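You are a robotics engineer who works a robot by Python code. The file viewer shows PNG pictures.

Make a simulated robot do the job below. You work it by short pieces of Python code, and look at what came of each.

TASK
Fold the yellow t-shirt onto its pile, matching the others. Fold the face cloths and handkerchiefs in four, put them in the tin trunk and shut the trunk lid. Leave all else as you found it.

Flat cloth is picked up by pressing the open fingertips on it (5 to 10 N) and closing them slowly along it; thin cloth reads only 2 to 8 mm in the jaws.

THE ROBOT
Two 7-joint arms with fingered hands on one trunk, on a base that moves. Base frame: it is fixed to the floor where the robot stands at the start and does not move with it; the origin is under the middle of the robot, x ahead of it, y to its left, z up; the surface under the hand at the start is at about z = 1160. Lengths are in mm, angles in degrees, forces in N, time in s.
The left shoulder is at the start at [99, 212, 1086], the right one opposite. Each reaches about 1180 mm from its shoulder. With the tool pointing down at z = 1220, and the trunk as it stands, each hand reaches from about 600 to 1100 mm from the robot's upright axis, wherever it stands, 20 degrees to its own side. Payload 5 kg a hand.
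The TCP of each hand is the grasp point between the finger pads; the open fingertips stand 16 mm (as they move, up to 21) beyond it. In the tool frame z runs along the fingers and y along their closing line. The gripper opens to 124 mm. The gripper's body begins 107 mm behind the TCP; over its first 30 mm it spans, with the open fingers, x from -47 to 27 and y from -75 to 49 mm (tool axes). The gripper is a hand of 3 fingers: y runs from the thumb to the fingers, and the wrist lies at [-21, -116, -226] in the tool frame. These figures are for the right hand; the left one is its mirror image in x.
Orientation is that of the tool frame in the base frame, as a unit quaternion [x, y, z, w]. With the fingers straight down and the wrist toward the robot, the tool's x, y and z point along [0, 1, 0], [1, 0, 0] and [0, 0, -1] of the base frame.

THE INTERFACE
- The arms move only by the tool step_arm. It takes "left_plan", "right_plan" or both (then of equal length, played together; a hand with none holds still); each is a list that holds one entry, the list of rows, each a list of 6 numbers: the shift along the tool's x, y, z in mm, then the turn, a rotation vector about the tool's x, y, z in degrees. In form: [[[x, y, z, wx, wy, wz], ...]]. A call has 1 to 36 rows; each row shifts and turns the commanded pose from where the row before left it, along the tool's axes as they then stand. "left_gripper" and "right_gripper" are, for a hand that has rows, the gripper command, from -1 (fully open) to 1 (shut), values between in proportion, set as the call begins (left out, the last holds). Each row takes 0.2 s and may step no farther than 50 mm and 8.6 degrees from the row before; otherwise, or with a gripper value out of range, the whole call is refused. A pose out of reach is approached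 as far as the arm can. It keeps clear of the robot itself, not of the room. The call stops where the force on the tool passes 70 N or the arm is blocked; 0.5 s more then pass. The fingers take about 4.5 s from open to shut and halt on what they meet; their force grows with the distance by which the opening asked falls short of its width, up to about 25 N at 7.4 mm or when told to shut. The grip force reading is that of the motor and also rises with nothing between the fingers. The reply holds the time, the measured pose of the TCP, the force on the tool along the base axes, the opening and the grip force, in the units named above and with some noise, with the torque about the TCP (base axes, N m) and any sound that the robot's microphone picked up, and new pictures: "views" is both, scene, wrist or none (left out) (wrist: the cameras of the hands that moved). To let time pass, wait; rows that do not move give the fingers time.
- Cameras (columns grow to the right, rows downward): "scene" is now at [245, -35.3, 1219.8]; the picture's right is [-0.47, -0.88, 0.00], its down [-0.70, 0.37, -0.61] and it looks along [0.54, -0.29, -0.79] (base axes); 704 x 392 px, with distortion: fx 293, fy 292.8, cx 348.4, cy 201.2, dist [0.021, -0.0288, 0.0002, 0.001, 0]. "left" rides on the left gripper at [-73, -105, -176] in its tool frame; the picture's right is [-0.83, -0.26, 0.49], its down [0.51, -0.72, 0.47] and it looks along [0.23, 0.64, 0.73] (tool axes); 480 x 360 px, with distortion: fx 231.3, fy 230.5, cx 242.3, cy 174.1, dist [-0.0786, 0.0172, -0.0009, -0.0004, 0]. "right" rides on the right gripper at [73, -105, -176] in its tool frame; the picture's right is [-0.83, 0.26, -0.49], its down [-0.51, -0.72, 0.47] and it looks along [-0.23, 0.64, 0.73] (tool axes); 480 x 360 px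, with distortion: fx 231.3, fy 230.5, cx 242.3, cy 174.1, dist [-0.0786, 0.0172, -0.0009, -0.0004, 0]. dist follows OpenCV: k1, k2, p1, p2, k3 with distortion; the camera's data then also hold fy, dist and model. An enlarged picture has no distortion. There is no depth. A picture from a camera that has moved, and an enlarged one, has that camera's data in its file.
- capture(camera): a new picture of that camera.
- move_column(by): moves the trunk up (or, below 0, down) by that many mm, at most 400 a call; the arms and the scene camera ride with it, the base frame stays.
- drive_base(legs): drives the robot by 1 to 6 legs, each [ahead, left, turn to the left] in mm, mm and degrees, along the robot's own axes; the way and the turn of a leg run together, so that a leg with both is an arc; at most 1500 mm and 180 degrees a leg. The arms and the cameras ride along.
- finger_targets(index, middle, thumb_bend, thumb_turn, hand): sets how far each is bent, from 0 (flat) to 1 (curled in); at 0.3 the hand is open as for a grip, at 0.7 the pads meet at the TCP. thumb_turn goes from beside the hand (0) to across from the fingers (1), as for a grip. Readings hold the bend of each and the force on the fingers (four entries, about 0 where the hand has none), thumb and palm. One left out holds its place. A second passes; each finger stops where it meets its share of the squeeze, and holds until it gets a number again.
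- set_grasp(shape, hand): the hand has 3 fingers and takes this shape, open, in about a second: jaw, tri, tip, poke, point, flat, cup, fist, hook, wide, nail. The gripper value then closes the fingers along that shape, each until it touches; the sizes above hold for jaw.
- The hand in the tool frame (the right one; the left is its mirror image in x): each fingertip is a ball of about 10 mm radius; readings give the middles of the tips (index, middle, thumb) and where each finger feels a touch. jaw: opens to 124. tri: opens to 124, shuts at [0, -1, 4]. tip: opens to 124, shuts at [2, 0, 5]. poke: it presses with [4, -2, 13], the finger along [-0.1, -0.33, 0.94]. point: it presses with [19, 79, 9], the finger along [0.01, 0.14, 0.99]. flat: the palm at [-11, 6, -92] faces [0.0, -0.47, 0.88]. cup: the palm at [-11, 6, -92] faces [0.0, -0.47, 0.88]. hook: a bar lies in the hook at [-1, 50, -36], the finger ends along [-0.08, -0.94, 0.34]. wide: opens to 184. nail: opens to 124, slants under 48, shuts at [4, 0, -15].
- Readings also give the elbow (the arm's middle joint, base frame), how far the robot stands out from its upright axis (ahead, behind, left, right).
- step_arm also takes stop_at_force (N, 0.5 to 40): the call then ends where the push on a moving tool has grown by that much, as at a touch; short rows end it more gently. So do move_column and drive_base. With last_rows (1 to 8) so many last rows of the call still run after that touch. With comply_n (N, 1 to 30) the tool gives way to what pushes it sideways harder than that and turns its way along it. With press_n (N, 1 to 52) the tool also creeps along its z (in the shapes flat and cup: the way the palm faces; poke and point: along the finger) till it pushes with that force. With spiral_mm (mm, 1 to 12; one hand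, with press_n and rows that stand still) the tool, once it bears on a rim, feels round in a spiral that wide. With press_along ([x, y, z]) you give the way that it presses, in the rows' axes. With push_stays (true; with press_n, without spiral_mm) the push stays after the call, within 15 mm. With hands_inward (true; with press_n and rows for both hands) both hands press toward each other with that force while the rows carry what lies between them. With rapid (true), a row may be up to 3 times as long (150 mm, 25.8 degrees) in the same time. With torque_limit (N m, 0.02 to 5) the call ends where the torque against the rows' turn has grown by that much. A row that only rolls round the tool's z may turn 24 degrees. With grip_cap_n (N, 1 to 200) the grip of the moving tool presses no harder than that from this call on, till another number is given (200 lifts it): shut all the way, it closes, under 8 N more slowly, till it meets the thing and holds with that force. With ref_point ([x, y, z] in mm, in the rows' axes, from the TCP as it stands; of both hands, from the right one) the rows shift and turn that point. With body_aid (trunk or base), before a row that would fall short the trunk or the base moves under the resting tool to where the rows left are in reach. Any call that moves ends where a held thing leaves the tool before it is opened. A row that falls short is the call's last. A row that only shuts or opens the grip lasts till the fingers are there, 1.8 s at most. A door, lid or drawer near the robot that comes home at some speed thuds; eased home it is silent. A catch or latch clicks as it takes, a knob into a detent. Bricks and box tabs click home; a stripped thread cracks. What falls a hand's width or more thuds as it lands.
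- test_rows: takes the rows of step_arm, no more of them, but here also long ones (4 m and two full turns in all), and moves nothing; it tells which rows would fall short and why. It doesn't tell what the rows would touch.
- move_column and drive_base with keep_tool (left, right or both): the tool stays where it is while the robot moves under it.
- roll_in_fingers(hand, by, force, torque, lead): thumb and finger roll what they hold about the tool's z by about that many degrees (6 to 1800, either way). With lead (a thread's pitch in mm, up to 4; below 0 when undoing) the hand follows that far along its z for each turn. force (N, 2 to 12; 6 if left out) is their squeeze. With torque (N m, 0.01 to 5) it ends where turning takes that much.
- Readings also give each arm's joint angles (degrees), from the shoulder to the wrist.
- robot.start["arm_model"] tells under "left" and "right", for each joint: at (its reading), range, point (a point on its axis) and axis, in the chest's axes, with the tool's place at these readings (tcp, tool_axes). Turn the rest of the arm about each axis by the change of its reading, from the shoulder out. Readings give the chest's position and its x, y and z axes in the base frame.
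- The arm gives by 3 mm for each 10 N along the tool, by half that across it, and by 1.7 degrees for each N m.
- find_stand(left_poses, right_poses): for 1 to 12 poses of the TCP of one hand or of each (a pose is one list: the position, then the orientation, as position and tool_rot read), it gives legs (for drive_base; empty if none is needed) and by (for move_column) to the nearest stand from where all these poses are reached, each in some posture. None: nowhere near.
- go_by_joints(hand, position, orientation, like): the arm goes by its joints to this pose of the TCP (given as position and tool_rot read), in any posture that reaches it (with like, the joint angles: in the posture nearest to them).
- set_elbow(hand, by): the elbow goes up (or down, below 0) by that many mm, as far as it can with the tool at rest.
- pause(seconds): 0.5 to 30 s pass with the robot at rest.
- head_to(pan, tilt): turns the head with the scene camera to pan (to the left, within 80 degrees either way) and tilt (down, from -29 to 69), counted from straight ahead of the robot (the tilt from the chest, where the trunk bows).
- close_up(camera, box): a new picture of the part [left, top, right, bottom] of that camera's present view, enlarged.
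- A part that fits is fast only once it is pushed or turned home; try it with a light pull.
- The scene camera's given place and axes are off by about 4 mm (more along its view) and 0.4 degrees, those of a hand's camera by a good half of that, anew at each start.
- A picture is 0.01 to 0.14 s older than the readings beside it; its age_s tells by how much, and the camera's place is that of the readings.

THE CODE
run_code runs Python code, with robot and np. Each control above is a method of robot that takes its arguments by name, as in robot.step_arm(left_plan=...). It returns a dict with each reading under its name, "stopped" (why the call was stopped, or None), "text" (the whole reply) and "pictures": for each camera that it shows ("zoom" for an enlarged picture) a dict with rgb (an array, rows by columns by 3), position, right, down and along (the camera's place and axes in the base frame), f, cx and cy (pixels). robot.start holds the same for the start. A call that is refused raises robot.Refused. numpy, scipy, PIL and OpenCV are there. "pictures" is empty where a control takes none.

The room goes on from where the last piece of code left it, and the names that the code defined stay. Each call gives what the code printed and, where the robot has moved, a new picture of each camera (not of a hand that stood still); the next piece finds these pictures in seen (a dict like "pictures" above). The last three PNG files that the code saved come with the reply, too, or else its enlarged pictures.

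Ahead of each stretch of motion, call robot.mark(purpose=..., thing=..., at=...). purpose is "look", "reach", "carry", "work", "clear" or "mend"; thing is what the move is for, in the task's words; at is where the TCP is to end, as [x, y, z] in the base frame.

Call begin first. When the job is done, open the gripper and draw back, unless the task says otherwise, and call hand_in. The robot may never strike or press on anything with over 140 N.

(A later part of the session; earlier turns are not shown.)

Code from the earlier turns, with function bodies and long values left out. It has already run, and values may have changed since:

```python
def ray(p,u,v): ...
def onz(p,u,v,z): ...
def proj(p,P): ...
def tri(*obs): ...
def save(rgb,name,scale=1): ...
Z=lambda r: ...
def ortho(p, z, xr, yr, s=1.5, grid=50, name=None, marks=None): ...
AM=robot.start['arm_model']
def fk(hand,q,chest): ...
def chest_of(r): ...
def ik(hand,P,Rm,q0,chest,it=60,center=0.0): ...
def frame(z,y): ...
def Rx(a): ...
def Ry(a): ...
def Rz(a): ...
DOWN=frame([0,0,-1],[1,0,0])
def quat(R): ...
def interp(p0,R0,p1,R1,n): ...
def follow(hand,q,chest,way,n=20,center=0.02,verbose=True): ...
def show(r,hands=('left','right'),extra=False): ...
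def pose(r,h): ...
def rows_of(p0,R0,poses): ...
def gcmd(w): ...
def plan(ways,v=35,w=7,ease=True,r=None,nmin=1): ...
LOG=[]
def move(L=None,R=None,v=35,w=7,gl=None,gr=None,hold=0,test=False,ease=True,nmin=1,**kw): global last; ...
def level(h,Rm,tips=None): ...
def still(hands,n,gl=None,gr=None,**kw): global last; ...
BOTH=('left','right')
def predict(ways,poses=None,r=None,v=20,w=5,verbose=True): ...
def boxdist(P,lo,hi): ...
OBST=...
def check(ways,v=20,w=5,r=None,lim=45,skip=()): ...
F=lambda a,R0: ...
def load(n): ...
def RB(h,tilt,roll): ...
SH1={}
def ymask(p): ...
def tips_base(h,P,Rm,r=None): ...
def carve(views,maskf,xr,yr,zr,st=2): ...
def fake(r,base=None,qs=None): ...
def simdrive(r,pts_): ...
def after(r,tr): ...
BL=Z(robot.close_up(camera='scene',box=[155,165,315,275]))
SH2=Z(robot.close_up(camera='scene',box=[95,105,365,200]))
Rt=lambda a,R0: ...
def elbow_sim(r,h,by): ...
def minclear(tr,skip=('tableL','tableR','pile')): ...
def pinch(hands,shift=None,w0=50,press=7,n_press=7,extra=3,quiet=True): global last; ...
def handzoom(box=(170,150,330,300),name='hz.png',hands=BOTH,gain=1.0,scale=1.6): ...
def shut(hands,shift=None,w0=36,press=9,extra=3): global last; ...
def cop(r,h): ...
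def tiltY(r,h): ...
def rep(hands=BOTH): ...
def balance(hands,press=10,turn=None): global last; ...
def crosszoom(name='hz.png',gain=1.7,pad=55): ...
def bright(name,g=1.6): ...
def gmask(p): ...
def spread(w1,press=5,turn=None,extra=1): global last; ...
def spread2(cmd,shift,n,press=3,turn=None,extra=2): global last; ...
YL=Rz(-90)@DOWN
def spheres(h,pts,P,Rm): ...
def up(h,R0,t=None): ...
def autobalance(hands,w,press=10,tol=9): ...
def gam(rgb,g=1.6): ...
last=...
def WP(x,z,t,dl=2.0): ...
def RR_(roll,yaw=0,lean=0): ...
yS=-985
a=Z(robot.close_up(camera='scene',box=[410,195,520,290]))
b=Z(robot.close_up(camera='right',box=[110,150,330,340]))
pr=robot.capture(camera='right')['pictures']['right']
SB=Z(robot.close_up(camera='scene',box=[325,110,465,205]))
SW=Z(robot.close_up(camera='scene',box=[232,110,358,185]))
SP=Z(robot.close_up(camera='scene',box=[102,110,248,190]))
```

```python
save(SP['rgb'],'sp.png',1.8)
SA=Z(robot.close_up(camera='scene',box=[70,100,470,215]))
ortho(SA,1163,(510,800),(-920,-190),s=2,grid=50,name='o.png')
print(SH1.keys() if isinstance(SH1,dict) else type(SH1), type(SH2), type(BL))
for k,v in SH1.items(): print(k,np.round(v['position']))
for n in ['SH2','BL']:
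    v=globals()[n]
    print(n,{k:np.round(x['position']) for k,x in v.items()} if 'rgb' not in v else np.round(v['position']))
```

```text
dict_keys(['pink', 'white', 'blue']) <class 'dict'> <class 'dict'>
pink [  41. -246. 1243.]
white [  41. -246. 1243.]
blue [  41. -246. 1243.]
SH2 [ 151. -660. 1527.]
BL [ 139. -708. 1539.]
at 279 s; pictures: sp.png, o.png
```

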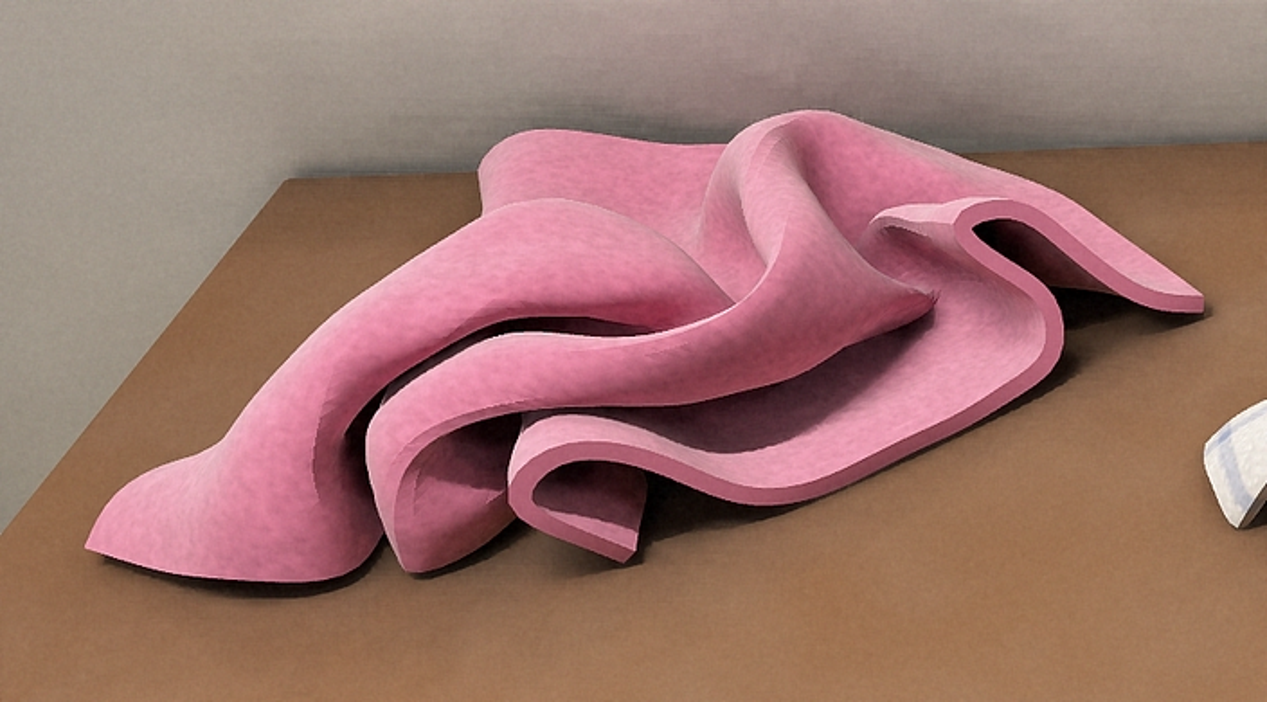

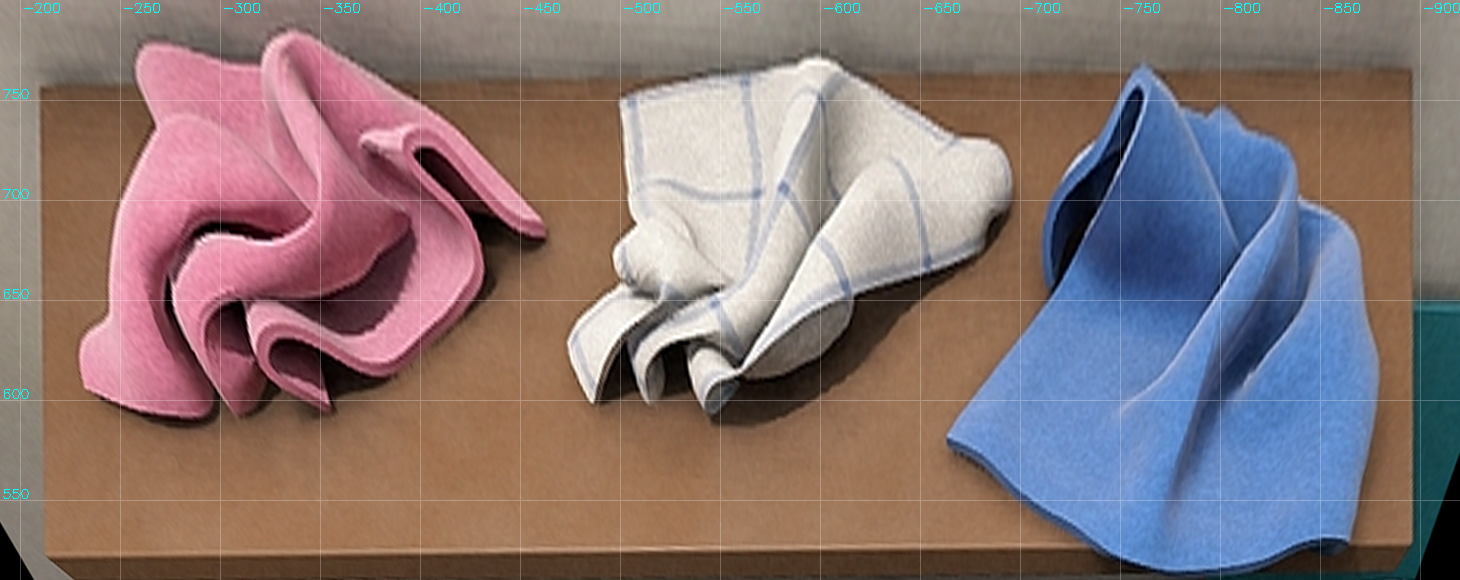

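```python
save(gam(SH1['blue']['rgb'],1.2),'a.png',1.7); save(gam(SH1['white']['rgb'],1.0),'b.png',1.7); save(gam(SH1['pink']['rgb'],1.1),'c.png',1.7)
c=chest_of(last)
for h in BOTH:
    p,Rm,pts,_=fk(h,last[h+'_joint angles'],c); print(h,np.round(pts[1]),np.linalg.norm(pts[5]-pts[1]).round(),last[h+'_joint angles'][3], np.array(AM[h]['range']).round().tolist())
```

```text
left [  33. -444. 1360.] 421.0 134.8 [[-66.0, 170.0], [-23.0, 147.0], [-147.0, 147.0], [2.0, 144.0], [-164.0, 164.0], [-115.0, 115.0], [-172.0, 172.0]]
right [  37. -867. 1360.] 567.0 113.3 [[-66.0, 170.0], [-23.0, 147.0], [-147.0, 147.0], [2.0, 144.0], [-164.0, 164.0], [-115.0, 115.0], [-172.0, 172.0]]
at 279 s; pictures: a.png, b.png, c.png
```

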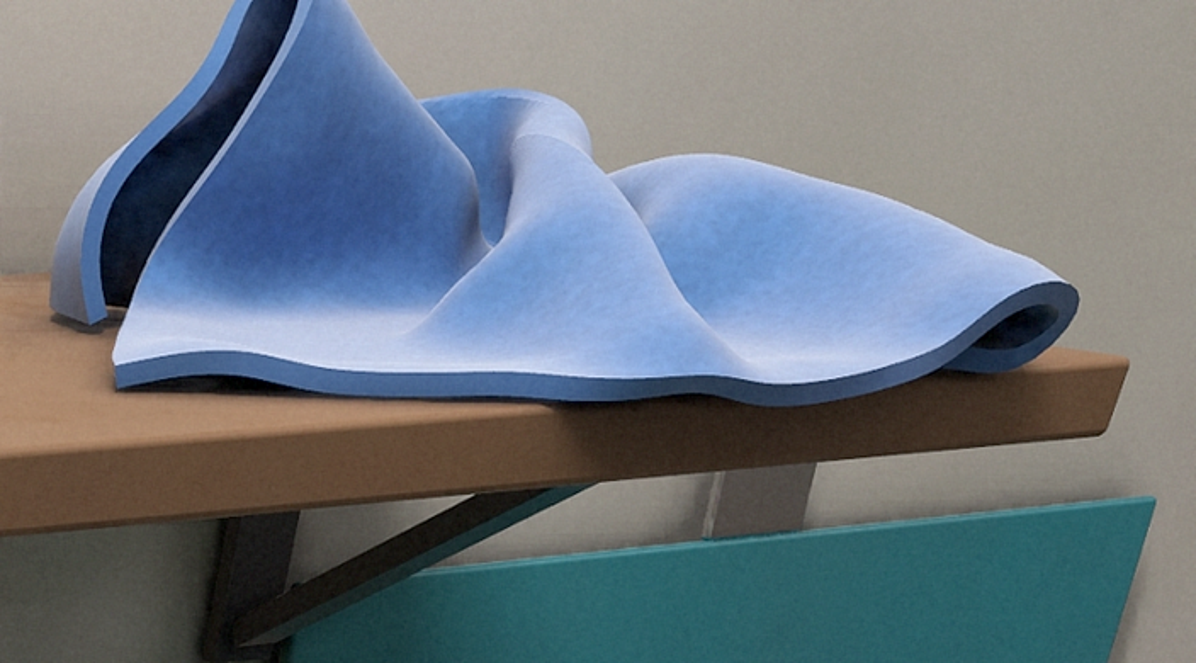

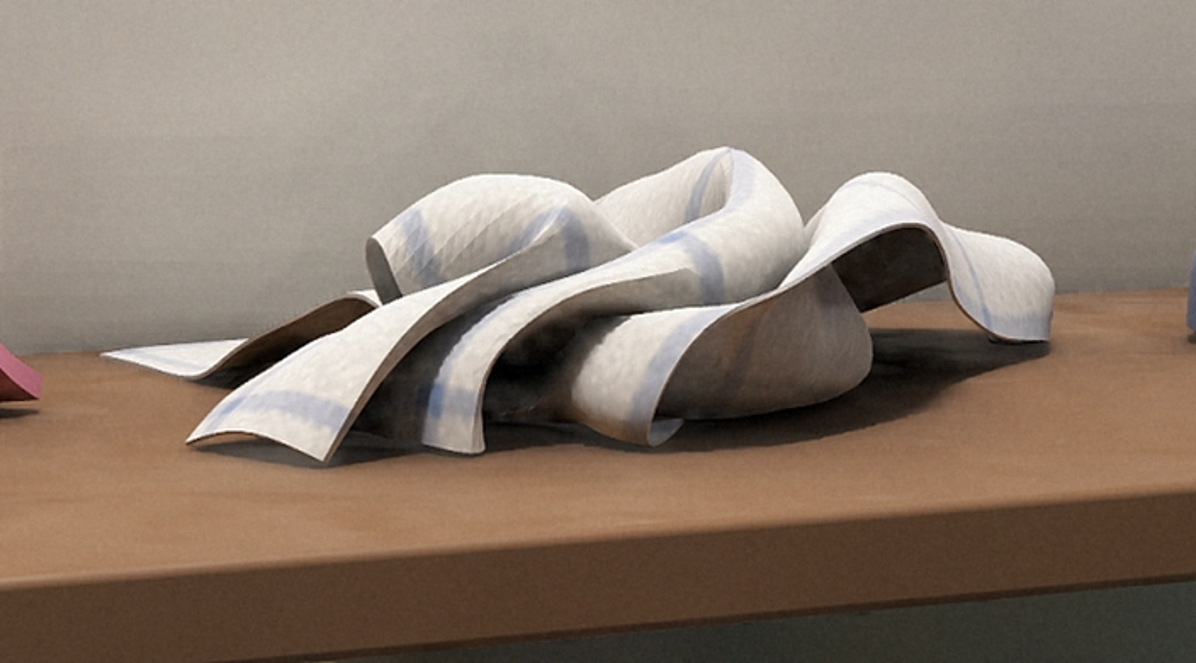

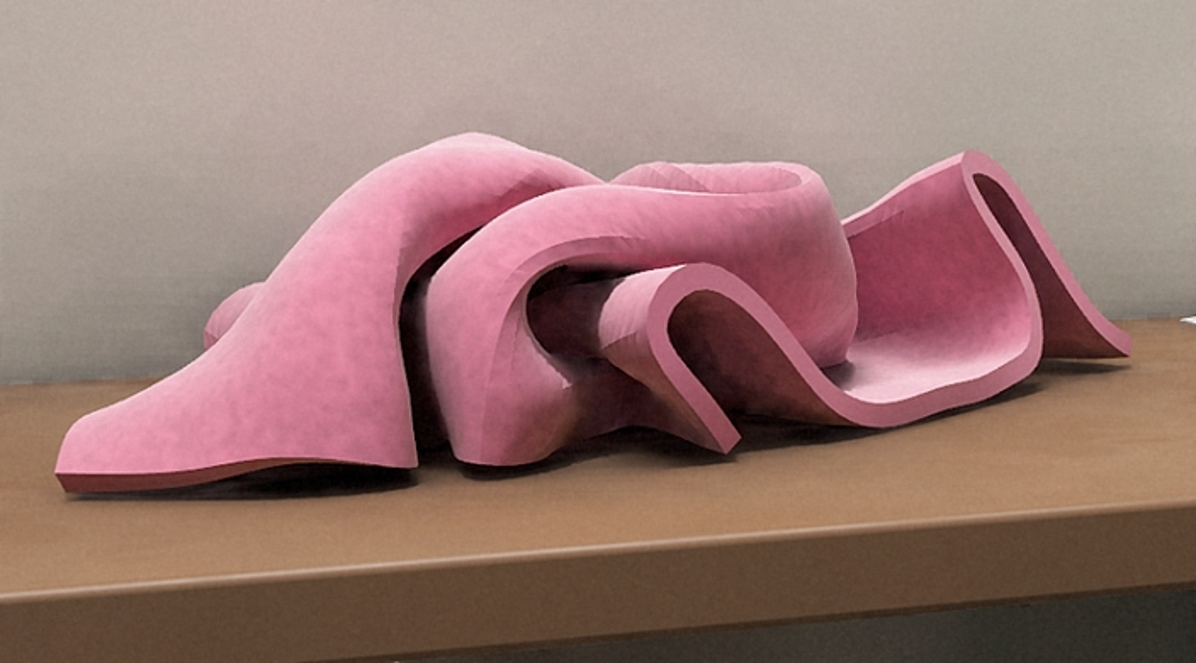

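```python
def T2(p1,s1,uv1,p2,s2,uv2): 
    P,e=tri((p1,uv1[0]/s1,uv1[1]/s1),(p2,uv2[0]/s2,uv2[1]/s2)); return P.round(),e[0]
b1=SH1['blue']; w1_=SH1['white']; p1=SH1['pink']
print('blue FL',T2(SB,1.8,(204,461),b1,1.7,(114,365)))
print('blue BL tip',T2(SB,1.8,(374,282),b1,1.7,(95,323)))
print('blue right fold',T2(SB,1.8,(1029,570),b1,1.7,(1078,297)))
print('white W1',T2(SW,1.8,(331,163),w1_,1.7,(100,355)))
print('white W2',T2(SW,1.8,(125,478),w1_,1.7,(187,443)))
print('white pleat1 foot',T2(SW,1.8,(165,565),w1_,1.7,(328,463)))
print('white pleat2 foot',T2(SW,1.8,(302,558),w1_,1.7,(482,452)))
print('white W3',T2(SW,1.8,(523,517),w1_,1.7,(682,423)))
print('white W3 curl',T2(SW,1.8,(440,570),w1_,1.7,(649,440)))
print('white W4?',T2(SW,1.8,(1092,308),w1_,1.7,(985,333)),T2(SW,1.8,(1135,262),w1_,1.7,(1050,338)))
print('pink A',T2(SP,1.8,(86,546),p1,1.7,(55,473)))
print('pink B',T2(SP,1.8,(626,560),p1,1.7,(730,450)))
print('pink B loop top',T2(SP,1.8,(580,442),p1,1.7,(695,264)))
print('pink C',T2(SP,1.8,(1203,300),p1,1.7,(1130,343)))
print('pink C loop top',T2(SP,1.8,(990,198),p1,1.7,(968,152)))
# edge curves by matching silhouettes along epipolar lines
def curve(pA,sA,ptsA,pB,sB,ptsB):
    B=np.array(ptsB,float)/sB; t=np.r_[0,np.cumsum(np.linalg.norm(np.diff(B,axis=0),axis=1))]; ts=np.linspace(0,t[-1],120)
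    Bs=np.c_[np.interp(ts,t,B[:,0]),np.interp(ts,t,B[:,1])]; out=[]
    for u,v in ptsA:
        rs=[tri((pA,u/sA,v/sA),(pB,*q)) for q in Bs]; k=int(np.argmin([r[1][0] for r in rs])); out.append(rs[k][0]); print((u,v),rs[k][0].round(),rs[k][1][0])
    return np.array(out)
print('blue left edge, near side of loop')
c1=curve(SB,1.8,[(300,365),(385,285),(430,235),(465,180),(490,130)],b1,1.7,[(114,365),(128,305),(150,255),(190,205),(235,140),(270,65),(300,0)])
print('blue left edge, far side')
c2=curve(SB,1.8,[(365,240),(372,200),(400,170),(440,150),(462,115)],b1,1.7,[(95,323),(90,270),(95,210),(125,160),(170,110),(210,55),(245,0)])
```

```text
blue FL (array([ 581., -663., 1164.]), 1.6)
blue BL tip (array([ 658., -714., 1162.]), 1.0)
blue right fold (array([ 517., -857., 1175.]), 1.9)
white W1 (array([ 756., -498., 1159.]), 0.9)
white W2 (array([ 633., -471., 1159.]), 1.1)
white pleat1 foot (array([ 603., -485., 1159.]), 0.8)
white pleat2 foot (array([ 602., -514., 1160.]), 0.4)
white W3 (array([ 612., -559., 1161.]), 0.6)
white W3 curl (array([ 595., -543., 1161.]), 0.5)
white W4? (array([ 691., -679., 1159.]), 6.4) (array([ 697., -693., 1161.]), 0.0)
pink A (array([ 609., -230., 1161.]), 0.8)
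pink B (array([ 599., -350., 1159.]), 1.0)
pink B loop top (array([ 605., -350., 1189.]), 2.2)
pink C (array([ 687., -461., 1163.]), 1.0)
pink C loop top (array([ 677., -423., 1201.]), 1.8)
blue left edge, near side of loop
(300, 365) [ 619. -691. 1162.] 0.1
(385, 285) [ 652. -717. 1164.] 0.0
(430, 235) [ 668. -731. 1169.] 0.0
(465, 180) [ 649. -737. 1200.] 0.0
(490, 130) [ 648. -743. 1216.] 0.0
blue left edge, far side
(365, 240) [ 661. -712. 1173.] 0.1
(372, 200) [ 666. -714. 1183.] 0.1
(400, 170) [ 676. -723. 1186.] 0.0
(440, 150) [ 696. -737. 1180.] 0.0
(462, 115) [ 698. -743. 1190.] 0.0
at 279 s; pictures: none, as the robot has not moved
```

```python
_sph0=spheres
def spheres(h,pts,P,Rm):
    S=_sph0(h,pts,P,Rm); sg=1 if h=='right' else -1
    for p,rad,n in (([-3,48,-40],24,'knuckle'),([-3,25,-5],20,'fingers'),([0,-28,-8],16,'thumbtip')):
        S.append((P+Rm@(np.array(p)*[sg,1,1]),rad,n))
    return S
RB=Rz(53)@YL
RW=Rx(60)@DOWN
wl=[([445,-515,1010],Rz(8)@F(32,YL)),([440,-560,1150],Rz(30)@F(18,YL)),([500,-635,1235],Rz(48)@F(6,YL)),([598,-705,1205],RB)]
wr=[([600,-985,905],F(6,DOWN)),([520,-975,945],Rx(15)@F(10,DOWN)),([465,-940,1000],Rx(40)@F(5,DOWN)),([450,-900,1030],RW)]
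tr=check(dict(left=wl,right=wr)); print(minclear(tr))
for t in tr['left'][::3]: print(t[0].round(),t[1][3].round(),t[1][5].round(),t[2].round())
```

```text
left 26 rows; end q [106.  36. -85. 120.  69. -70.  51.] elb [ 436. -185. 1390.] err 76.8 minmargin J4 1 | near: {'shelf': (28, 'fingers', 25), 'pile': (38, 'fingers', 0)}
right 26 rows; end q [ 115.   96. -139.  131.  -13.    6.  144.] elb [   21. -1346.  1327.] err 0.0 minmargin J3 8 | near: {'lid': (37, 'knuckle', 0), 'trF': (21, 'thumbtip', 4)}
  arm-arm (254, 'fingers', 'knuckle', 25)
20.919307024224068
[ 22.  61. -37. 136.  49. -46. -44.] [ 103.  -36. 1117.] [ 373. -386. 1131.] [ 486. -500.  934.]
[ 22.  62. -35. 143.  44. -53. -32.] [ 103.  -32. 1124.] [ 343. -400. 1178.] [ 453. -509.  982.]
[ 38.  64. -44. 143.  44. -61. -14.] [ 155.  -22. 1166.] [ 366. -408. 1222.] [ 443. -522. 1038.]
[ 68.  64. -63. 143.  50. -68.   9.] [ 235.  -25. 1242.] [ 390. -436. 1300.] [ 441. -539. 1099.]
[ 95.  60. -80. 143.  60. -71.  28.] [ 297.  -44. 1335.] [ 393. -475. 1377.] [ 440. -562. 1154.]
[109.  53. -84. 143.  68. -72.  43.] [ 345.  -81. 1401.] [ 378. -522. 1434.] [ 462. -596. 1207.]
[110.  46. -83. 137.  72. -75.  50.] [ 382. -119. 1416.] [ 412. -559. 1462.] [ 500. -635. 1235.]
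[109.  41. -83. 129.  71. -73.  52.] [ 410. -151. 1409.] [ 460. -589. 1458.] [ 542. -670. 1231.]
[106.  37. -85. 121.  69. -70.  51.] [ 433. -181. 1393.] [ 511. -615. 1435.] [ 591. -701. 1210.]
at 279 s; pictures: none, as the robot has not moved
```

```python
RW=Rx(28)@DOWN
wl=[([490,-540,1010],Rz(5)@F(24,YL)),([478,-610,1140],Rz(15)@F(12,YL)),([515,-675,1228],Rz(38)@F(3,YL)),([598,-705,1205],RB)]
wr=[([615,-985,908],F(3,DOWN)),([550,-980,940],Rx(8)@F(4,DOWN)),([500,-965,975],Rx(20)@F(2,DOWN)),([480,-940,1000],RW)]
tr=check(dict(left=wl,right=wr)); print(minclear(tr))
for t in tr['left'][::3]: print(t[0].round(),t[1][3].round(),t[1][5].round(),t[2].round())
for t in tr['right'][::3]: print(t[0].round(),t[1][3].round(),t[1][5].round(),t[2].round())
```

```text
left 24 rows; end q [  70.   21.  -44.  120.   51. -102.   32.] elb [ 434. -291. 1144.] err 0.0 minmargin J4 5 | near: {'shelf': (17, 'fingers', 13), 'pile': (39, 'fingers', 0)}
right 24 rows; end q [ 24.  92. -41. 135.  44. -27.  77.] elb [   69. -1346.  1362.] err 0.0 minmargin J4 9 | near: {'shelf': (40, 'cam', 5), 'lid': (36, 'knuckle', 0), 'trF': (34, 'thumbtip', 6)}
  arm-arm (237, 'knuckle', 'cam', 12)
17.076280033777834
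[ 24.  60. -38. 135.  50. -47. -44.] [ 110.  -39. 1114.] [ 381. -388. 1133.] [ 490. -503.  934.]
[ 32.  56. -37. 137.  55. -60. -36.] [ 155.  -60. 1099.] [ 400. -416. 1195.] [ 490. -527.  984.]
[ 41.  50. -37. 139.  60. -72. -26.] [ 211.  -89. 1089.] [ 414. -446. 1256.] [ 488. -554. 1038.]
[ 49.  44. -37. 139.  64. -83. -15.] [ 269. -124. 1091.] [ 419. -476. 1314.] [ 482. -582. 1092.]
[ 57.  38. -38. 138.  66. -91.  -3.] [ 327. -165. 1103.] [ 423. -507. 1368.] [ 478. -612. 1143.]
[ 65.  30. -39. 135.  66. -99.  14.] [ 390. -221. 1130.] [ 436. -546. 1428.] [ 492. -648. 1201.]
[  70.   25.  -41.  130.   61. -104.   27.] [ 424. -261. 1150.] [ 455. -582. 1454.] [ 520. -679. 1228.]
[  71.   22.  -43.  123.   54. -103.   32.] [ 434. -285. 1149.] [ 498. -610. 1443.] [ 573. -699. 1217.]
[ 38.  62. -46. 114.  32. -60.  51.] [  173. -1277.  1151.] [  518. -1004.  1100.] [ 634. -985.  875.]
[ 37.  65. -45. 118.  31. -60.  53.] [  161. -1288.  1166.] [  498. -1004.  1119.] [ 623. -985.  898.]
[ 35.  68. -44. 122.  31. -58.  57.] [  145. -1301.  1185.] [  475. -1010.  1133.] [ 604. -985.  916.]
[ 32.  73. -42. 125.  32. -55.  61.] [  123. -1316.  1213.] [  446. -1020.  1143.] [ 577. -983.  928.]
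[ 29.  78. -41. 129.  33. -49.  66.] [  103. -1329.  1249.] [  417. -1032.  1153.] [ 548. -980.  941.]
[ 26.  84. -40. 132.  35. -42.  71.] [   85. -1340.  1296.] [  392. -1048.  1166.] [ 520. -973.  959.]
[ 24.  89. -41. 134.  39. -33.  76.] [   74. -1345.  1338.] [  375. -1062.  1177.] [ 498. -963.  978.]
[ 24.  92. -41. 135.  42. -28.  77.] [   69. -1346.  1359.] [  365. -1065.  1186.] [ 483. -947.  994.]
at 279 s; pictures: none, as the robot has not moved
```

```python
def clear_by(tr,h,names=('upper','fore','wrist'),obs=('shelf',)):
    return min(boxdist(c,*OBST[o])-rad for q,pts,P,Rm,e in tr[h] for c,rad,n in spheres(h,pts,P,Rm) if n in names for o in obs)
for a1,a2,y2,l2 in [(5,15,-610,12),(10,25,-615,10),(15,30,-625,8),(20,35,-640,6),(25,42,-660,4),(0,5,-600,14)]:
    wl=[([490,-545,1010],Rz(a1)@F(22,YL)),([476,y2,1140],Rz(a2)@F(l2,YL)),([512,-685,1230],Rz((a2+53)/2+4)@F(2,YL)),([598,-705,1205],RB),([600,-705,1180],RB)]
    tr=predict(dict(left=wl)); Q=np.array([t[0] for t in tr['left']])
    print(a1,a2,Q[-1].round(),tr['left'][-1][1][3].round(),'J4max',Q[:,3].max().round(),'err',round(max(t[4] for t in tr['left']),1),'armclear',round(clear_by(tr,'left')))
```

```text
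5 15 [  68.   22.  -45.  121.   49. -100.   32.] [ 424. -284. 1131.] J4max 139.0 err 0.0 armclear 15
10 25 [  66.   20.  -42.  121.   47. -102.   29.] [ 419. -302. 1112.] J4max 140.0 err 0.0 armclear 18
15 30 [  64.   18.  -40.  121.   45. -104.   28.] [ 415. -316. 1099.] J4max 140.0 err 0.0 armclear 20
20 35 [  62.   16.  -38.  121.   43. -106.   25.] [ 411. -332. 1086.] J4max 141.0 err 0.0 armclear 21
25 42 [  60.   13.  -35.  121.   41. -109.   22.] [ 404. -354. 1069.] J4max 141.0 err 0.0 armclear 20
0 5 [ 71.  24. -48. 121.  51. -97.  34.] [ 427. -269. 1149.] J4max 138.0 err 0.0 armclear 13
at 279 s; pictures: none, as the robot has not moved
```

```python
wl=[([490,-540,1010],Rz(5)@F(24,YL)),([474,-610,1140],Rz(15)@F(11,YL)),([510,-675,1232],Rz(38)@F(3,YL)),([598,-705,1205],RB),([600,-705,1180],RB)]
wback=[([560,-690,1250],RB),([470,-650,1270],Rz(20)@YL),([440,-620,1200],Rz(5)@YL),([420,-590,1000],YL),([400,-580,850],YL),([560,-580,825],F(5,YL)),([670,-580,822],F(20,YL))]
for by in (0,60,100,140):
    r2=elbow_sim(last,'left',by) if by else last
    tr=predict(dict(left=wl),r=r2); Q=np.array([t[0] for t in tr['left']])
    print(by,Q[0].round(),Q[-1].round(),tr['left'][-1][1][3].round(),'J4max',Q[:,3].max().round(),'err',round(max(t[4] for t in tr['left']),1),'armclear',round(clear_by(tr,'left')))
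    r3=after(r2,tr); tr=predict(dict(left=wback),r=r3); Q=np.array([t[0] for t in tr['left']])
    print('   back',Q[-1].round(),tr['left'][-1][1][3].round(),'J4max',Q[:,3].max().round(),'err',round(max(t[4] for t in tr['left']),1),'armclear',round(clear_by(tr,'left')))
```

```text
0 [ 24.  60. -38. 135.  50. -47. -44.] [  68.   22.  -45.  121.   49. -100.   32.] [ 424. -284. 1131.] J4max 139.0 err 0.0 armclear 15
   back [ 37.  29. -36.  97.  60. -66. -64.] [ 241. -230.  984.] J4max 135.0 err 0.0 armclear 7
60 [ 39.  67. -57. 135.  46. -39. -34.] [ 77.  28. -55. 121.  55. -91.  38.] [ 434. -239. 1194.] J4max 139.0 err 0.0 armclear 21
   back [ 46.  37. -51.  97.  66. -55. -58.] [ 274. -179. 1041.] J4max 135.0 err 0.0 armclear 22
100 [ 54.  69. -73. 135.  42. -35. -27.] [ 86.  33. -66. 121.  60. -83.  44.] [ 439. -208. 1259.] J4max 139.0 err 0.0 armclear 55
   back [ 56.  41. -66.  97.  71. -46. -54.] [ 306. -150. 1096.] J4max 135.0 err 0.0 armclear 8
140 [ 71.  70. -93. 135.  36. -31. -17.] [ 99.  36. -81. 121.  65. -72.  49.] [ 438. -187. 1348.] J4max 139.0 err 0.0 armclear 77
   back [ 70.  44. -85.  97.  76. -35. -49.] [ 344. -135. 1166.] J4max 135.0 err 0.0 armclear -23
at 279 s; pictures: none, as the robot has not moved
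```

```python
wl=[([490,-540,1010],Rz(5)@F(24,YL)),([472,-610,1140],Rz(15)@F(10,YL)),([508,-675,1234],Rz(38)@F(3,YL)),([597,-705,1203],RB)]
RW=Rx(18)@DOWN
wr=[([615,-985,908],F(3,DOWN)),([560,-980,935],Rx(5)@F(3,DOWN)),([510,-965,955],Rx(13)@F(2,DOWN)),([485,-945,960],RW)]
robot.mark(purpose='reach',thing='blue face cloth',at=[598,-705,1180])
last=robot.set_elbow(hand='left',by=85); LOG.append(last)
tr=check(dict(left=wl,right=wr)); mc=minclear(tr); print(mc)
if mc>15:
    move(wl,wr,v=38,w=7.5,gl=gcmd(42),gr=gcmd(60)); show(last,BOTH)
    pl=robot.capture(camera='left')['pictures']['left']
    ortho(pl,1163,(510,720),(-880,-600),s=3,grid=25,name='ol.png')
```

```text
left 24 rows; end q [ 83.  30. -60. 121.  60. -89.  42.] elb [ 443. -225. 1239.] err 0.0 minmargin J4 5 | near: {'shelf': (23, 'fingers', 13), 'pile': (40, 'fingers', 0)}
right 24 rows; end q [ 25.  86. -41. 135.  37. -41.  74.] elb [   81. -1342.  1306.] err 0.0 minmargin J4 9 | near: {'shelf': (40, 'cam', 6), 'lid': (37, 'knuckle', 0), 'trF': (34, 'thumbtip', 6)}
  arm-arm (226, 'knuckle', 'cam', 12)
23.24184844349204
t 284.1 stopped: None
  left pos [597.4, -704.8, 1203.2] F [0.4, 0.4, -0.1] w 41.9 gf 0.0 ff [0.1, 0.0, 0.1, 0.1, 0.0, 0.0]
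     q [83.3, 30.5, -59.6, 120.3, 60.1, -88.6, 41.6] elb [441.8, -223.9, 1241.0] tips [[-8.6, 29.5, 4.8], [15.3, 30.6, 4.9], [0.1, -31.7, 3.0]]
  right pos [484.2, -945.1, 958.9] F [0.1, -0.1, -0.4] w 58.2 gf 0.1 ff [0.0, 0.1, 0.0, 0.0, 0.0, 0.0]
     q [23.2, 85.6, -40.2, 135.0, 36.9, -39.9, 74.2] elb [80.0, -1341.9, 1306.0] tips [[8.9, 39.2, 5.5], [-16.4, 39.1, 4.8], [0.4, -40.6, 3.9]]
   left joints allow a turn about the tool's z of : [210.0, -160.0]
   right joints allow a turn about the tool's z of : [110.0, -20.0]
   stops so far : 2
at 284 s; pictures: scene, right, left, ol.png
```

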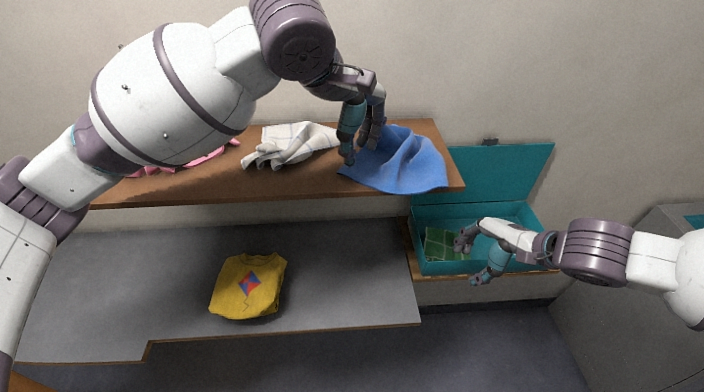

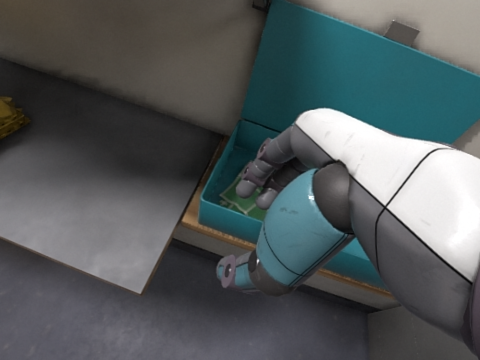

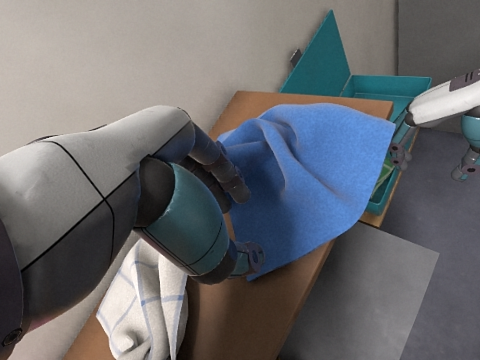

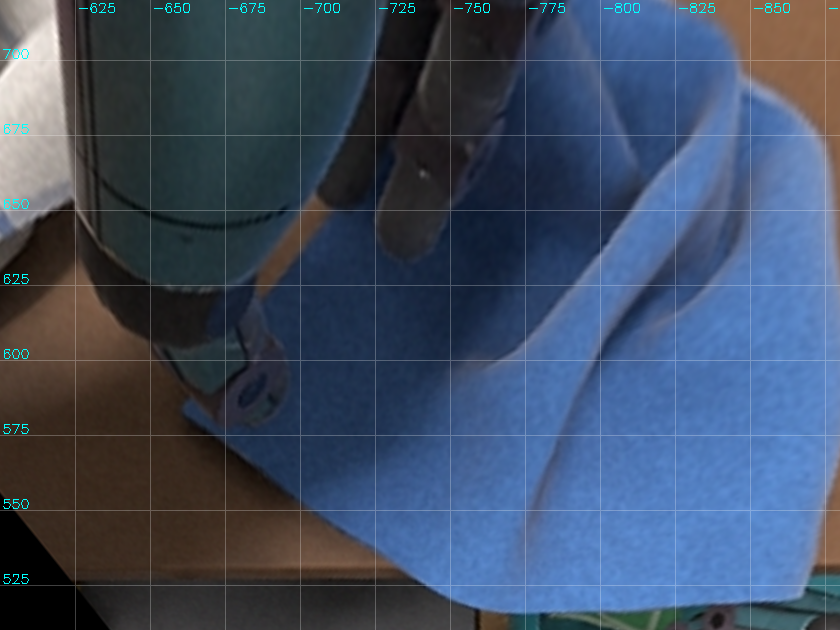

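```python
move(L=[([604,-705,1194],RB),([606,-705,1182],up('left',RB,0.0))],v=10,w=4)
still(['left'],5,press_n=8); rep(['left'])
b=Z(robot.close_up(camera='left',box=[180,160,320,300])); save(gam(b['rgb'],1.3),'b.png',1.6)
```

```text
[('left', 'cop', [-2.3, -16.7, 8.2], 'tilt 0.26', 'z', 1179.1, 'ff', [0.0, 0.0, 0.1, 0.1, 0.0])]
at 287 s; pictures: scene, left, b.png
```

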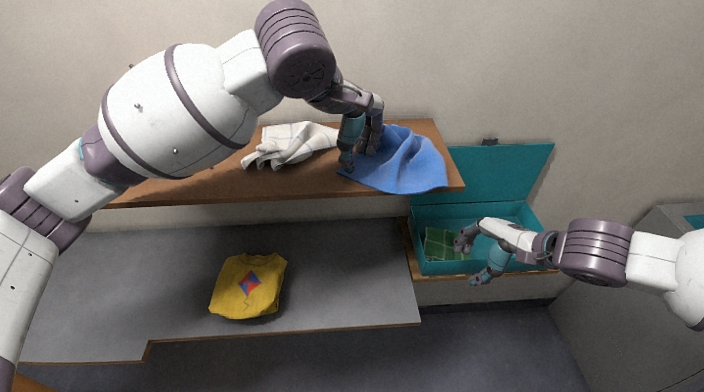

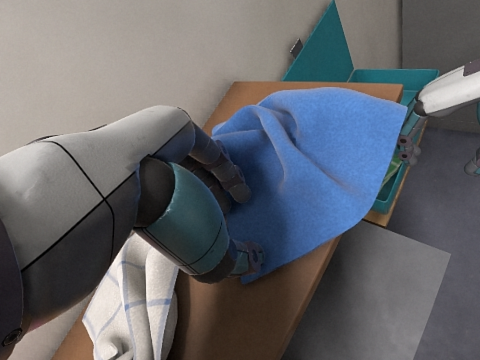

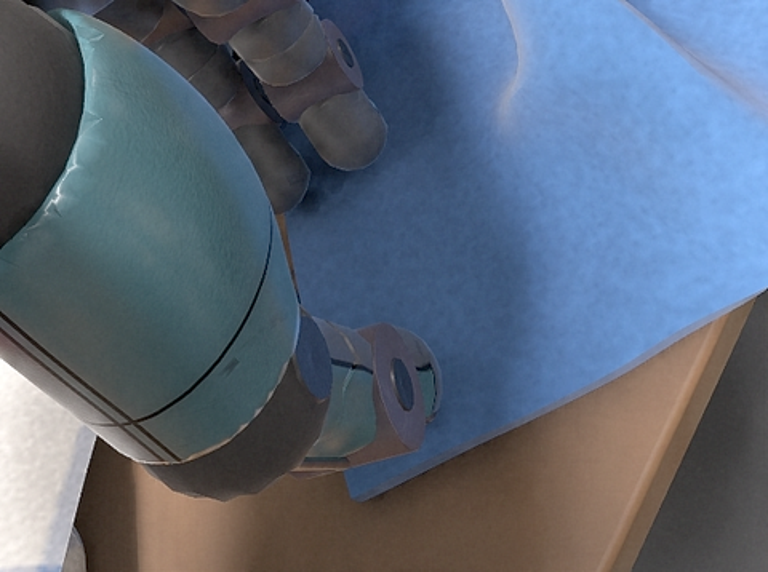

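```python
robot.mark(purpose='reach',thing='blue face cloth',at=[616,-712,1179])
shut(['left'],shift=dict(left=[10,-7.5,0]),w0=42,press=8)
b=Z(robot.close_up(camera='left',box=[180,160,320,300])); save(gam(b['rgb'],1.3),'b.png',1.6)
a=Z(robot.close_up(camera='scene',box=[325,110,465,205])); save(a['rgb'],'a.png',1.3)
```

```text
t 289.5 stopped: None
  left pos [615.2, -713.4, 1178.8] F [-0.3, -0.2, 6.3] w 0.0 gf 25.0 ff [0.1, 0.1, 0.1, 0.1, 0.1, 0.1]
     q [81.6, 29.7, -61.0, 118.0, 57.1, -86.2, 39.9] elb [441.9, -231.2, 1227.3] tips [[-10.9, 3.8, 3.2], [15.1, 3.6, 4.2], [-0.4, -15.1, 3.4]]
   left_mean force : [-0.53, 0.58, 6.82]
   right_mean force : [0.16, -0.01, -0.55]
   left joints allow a turn about the tool's z of : [210.0, -130.0]
   stops so far : 2
at 290 s; pictures: scene, left, b.png, a.png
```

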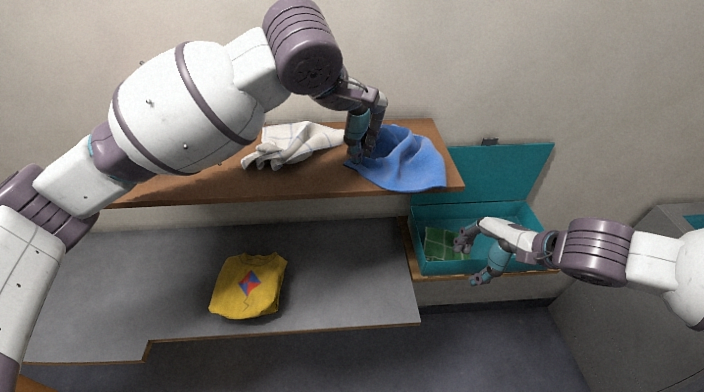

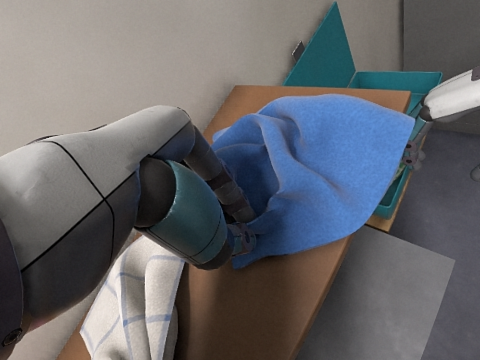

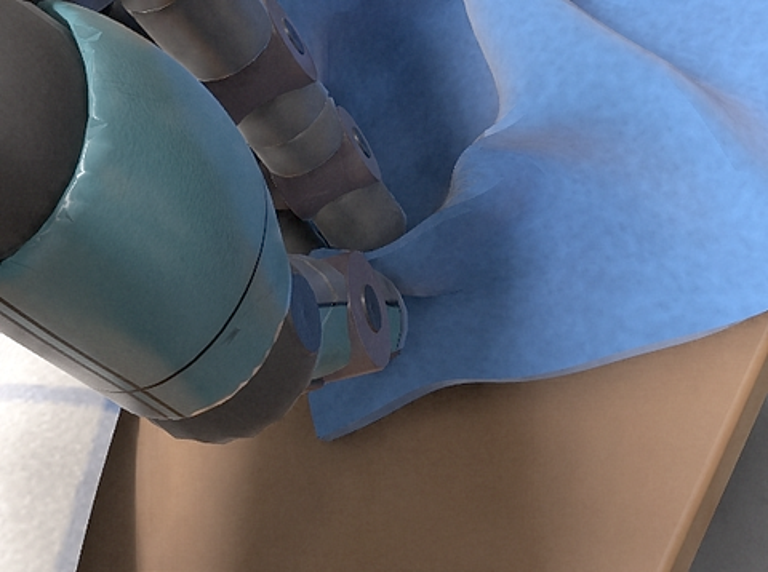

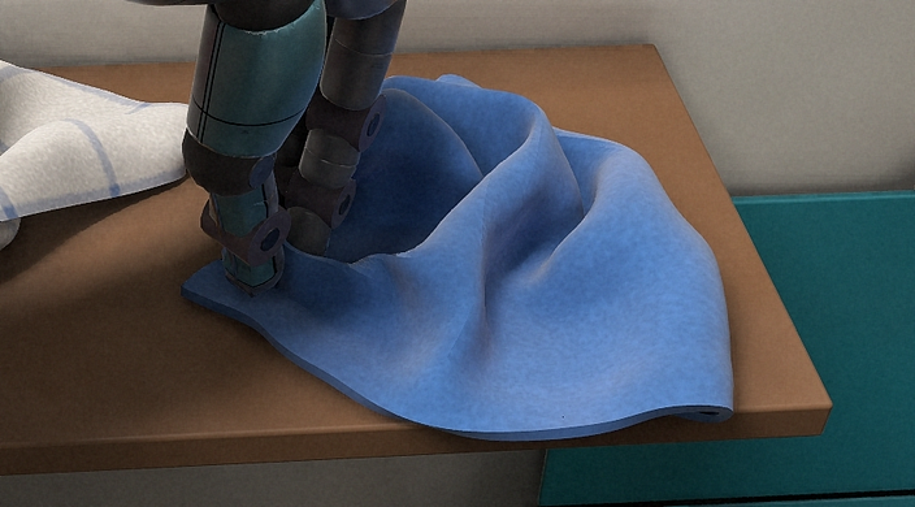

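```python
wl=[([612,-710,1200],RB),([585,-690,1255],Rz(45)@YL),([545,-660,1300],Rz(30)@YL)]
tr=check(dict(left=wl)); print(minclear(tr))
robot.mark(purpose='carry',thing='blue face cloth',at=[440,-630,1270])
move(L=wl,v=26,w=6); show(last,['left'])
b=Z(robot.close_up(camera='left',box=[150,100,400,330])); save(gam(b['rgb'],1.3),'b.png',1.6)
```

```text
left 9 rows; end q [ 87.  35. -50. 122.  83. -88.  20.] elb [ 430. -187. 1281.] err 0.0 minmargin J4 22 | near: {'shelf': (9, 'fingers', 0)}
  arm-arm (270, 'fingers', 'hand', 0)
9.337454266048098
  ! left off by 3.1 mm 0.3 deg
t 291.6 stopped: None
  left pos [545.9, -659.3, 1297.1] F [0.2, -0.1, 0.1] w 0.0 gf 24.8 ff [0.1, 0.1, 0.0, 0.0, 0.0, 0.1]
     q [86.9, 35.0, -49.4, 121.9, 82.1, -88.9, 19.9] elb [430.2, -188.0, 1277.0] tips [[-8.6, 3.2, 6.1], [16.8, 1.1, 3.6], [1.5, -16.0, 3.6]]
   left joints allow a turn about the tool's z of : [190.0, -190.0]
   stops so far : 2
at 292 s; pictures: scene, left, b.png
```

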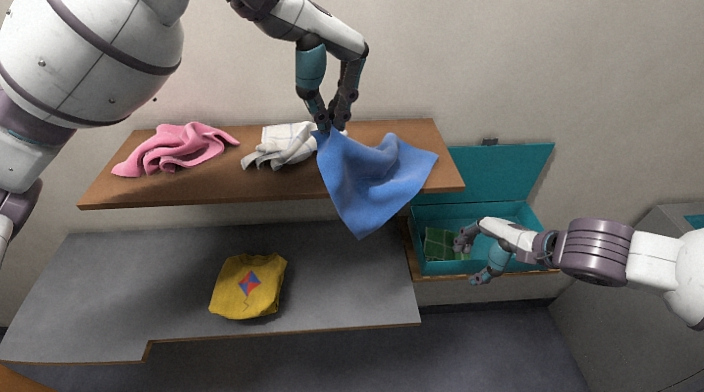

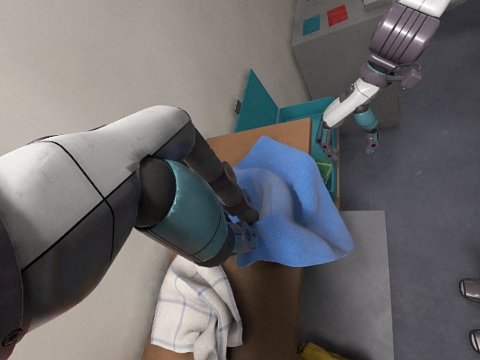

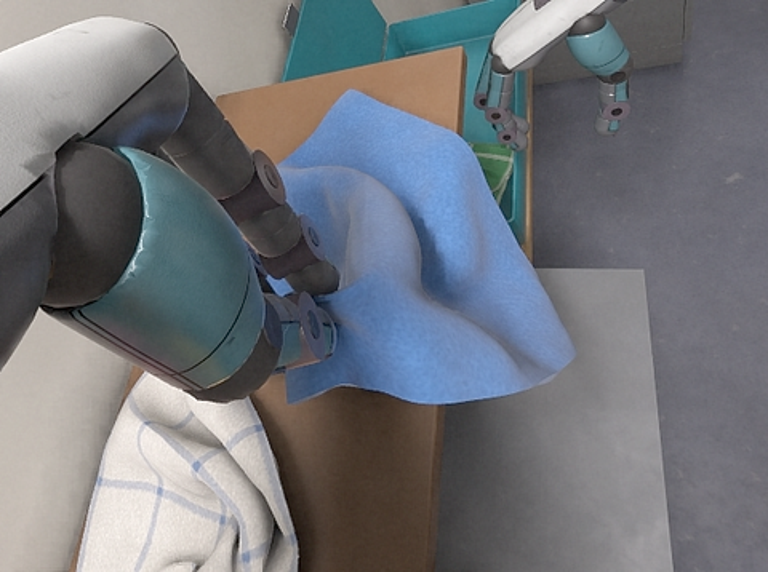

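```python
wl=[([500,-645,1310],Rz(18)@YL),([455,-632,1300],Rz(7)@YL),([440,-630,1270],YL)]
tr=check(dict(left=wl)); print(minclear(tr))
move(L=wl,v=22,w=5,hold=3); show(last,['left'])
a=Z(robot.close_up(camera='scene',box=[260,150,440,330])); save(gam(a['rgb'],1.2),'a.png',1.3)
b=Z(robot.close_up(camera='left',box=[170,120,370,320])); save(gam(b['rgb'],1.3),'b.png',1.6)
pr=robot.capture(camera='right')['pictures']['right']; save(pr['rgb'],'r.png',1.5)
```

```text
left 8 rows; end q [ 80.  39. -44. 130. 100. -88.  -3.] elb [ 400. -159. 1238.] err 0.0 minmargin J4 14 | near: {}
  arm-arm (259, 'knuckle', 'cam', 7)
75.52109898261389
t 294.8 stopped: None
  left pos [441.0, -629.9, 1269.5] F [-0.1, 0.2, -0.4] w 0.0 gf 24.6 ff [0.1, 0.0, 0.1, 0.1, 0.1, 0.1]
     q [80.4, 39.1, -44.4, 129.8, 100.1, -88.0, -3.9] elb [400.0, -157.9, 1241.0] tips [[-10.6, 4.0, 5.1], [16.8, 1.1, 3.6], [1.3, -14.8, 3.7]]
   left_mean force : [-0.08, 0.18, -0.37]
   right_mean force : [0.13, 0.05, -0.27]
   left joints allow a turn about the tool's z of : [180.0, -210.0]
   stops so far : 2
at 297 s; pictures: scene, left, a.png, b.png, r.png
```

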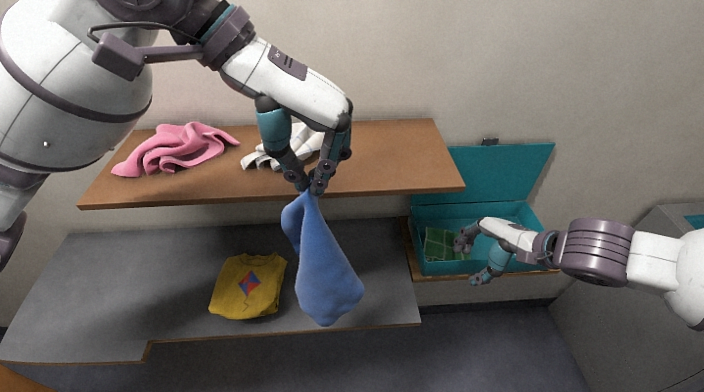

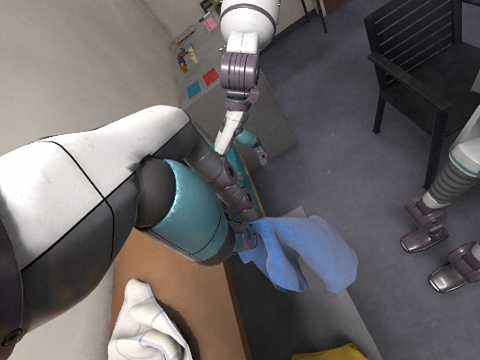

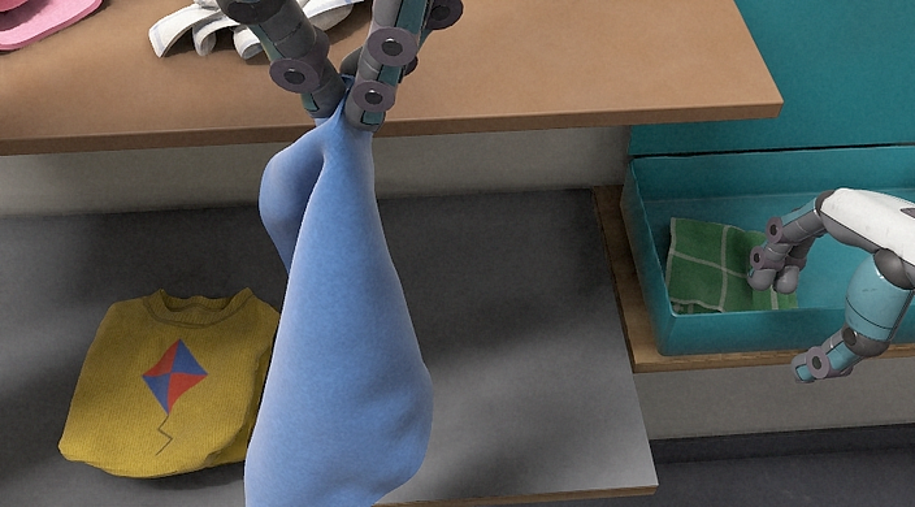

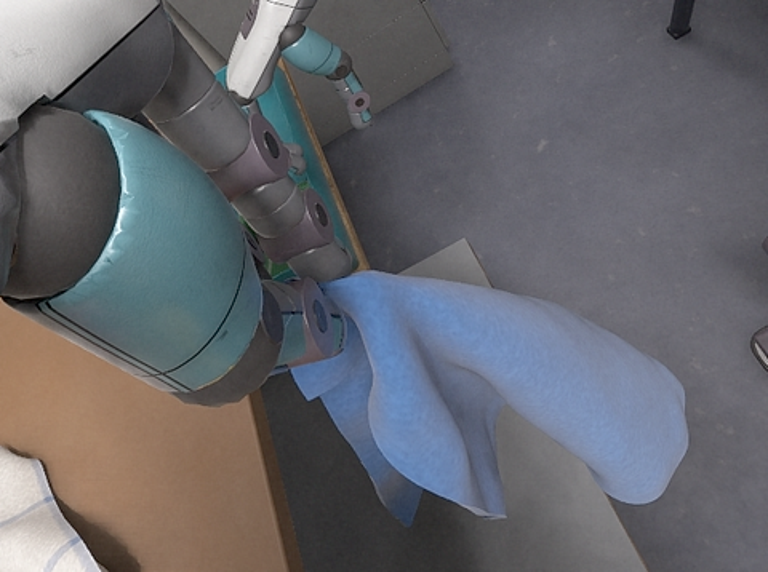

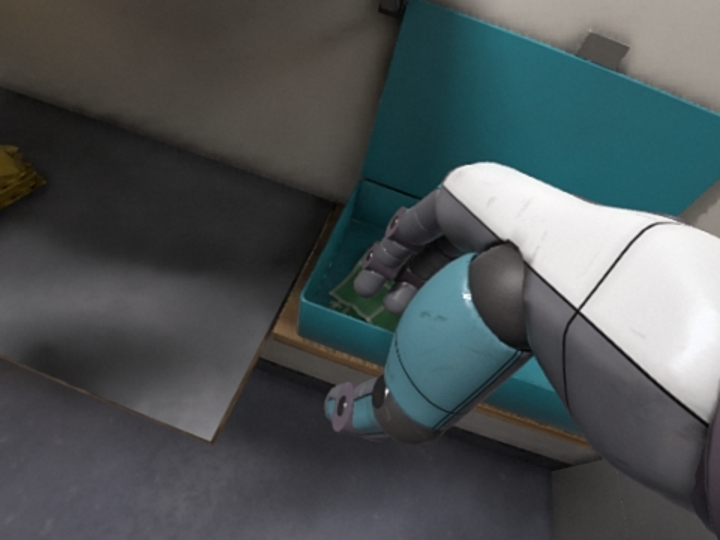

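```python
Pk=np.array([441,-630,1262.])
for nm,uv in (('c1',(410,525)),('c2',(505,517)),('low',(640,503)),('low2',(688,430))):
    for z in (1100,1060,1020,980,940):
        P=onz(b,uv[0]/1.6,uv[1]/1.6,z); print(nm,P.round(),'dist',round(np.linalg.norm(P-Pk)),'scene',np.round(proj(seen['scene'],P)))
b=Z(robot.close_up(camera='left',box=[230,205,365,305])); save(gam(b['rgb'],1.5),'b.png',2)
a=Z(robot.close_up(camera='scene',box=[225,180,425,335])); save(gam(a['rgb'],1.3),'a.png',1.3)
```

```text
c1 [ 492. -579. 1100.] dist 177 scene [[293. 232.]]
c1 [ 506. -585. 1060.] dist 217 scene [[300. 238.]]
c1 [ 520. -591. 1020.] dist 257 scene [[305. 244.]]
c1 [ 534. -597.  980.] dist 299 scene [[310. 250.]]
c1 [ 548. -603.  940.] dist 340 scene [[314. 254.]]
c2 [ 445. -567. 1100.] dist 174 scene [[284. 253.]]
c2 [ 454. -571. 1060.] dist 211 scene [[290. 261.]]
c2 [ 463. -576. 1020.] dist 249 scene [[296. 268.]]
c2 [ 472. -581.  980.] dist 288 scene [[301. 275.]]
c2 [ 481. -585.  940.] dist 328 scene [[305. 281.]]
low [ 388. -552. 1100.] dist 187 scene [[272. 284.]]
low [ 390. -555. 1060.] dist 221 scene [[278. 294.]]
low [ 392. -558. 1020.] dist 257 scene [[284. 304.]]
low [ 394. -561.  980.] dist 294 scene [[289. 312.]]
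low [ 396. -564.  940.] dist 332 scene [[293. 319.]]
low2 [ 354. -570. 1100.] dist 193 scene [[281. 304.]]
low2 [ 352. -575. 1060.] dist 227 scene [[288. 316.]]
low2 [ 351. -580. 1020.] dist 263 scene [[294. 326.]]
low2 [ 349. -585.  980.] dist 300 scene [[300. 336.]]
low2 [ 347. -590.  940.] dist 338 scene [[305. 345.]]
at 303 s; pictures: b.png, a.png
```

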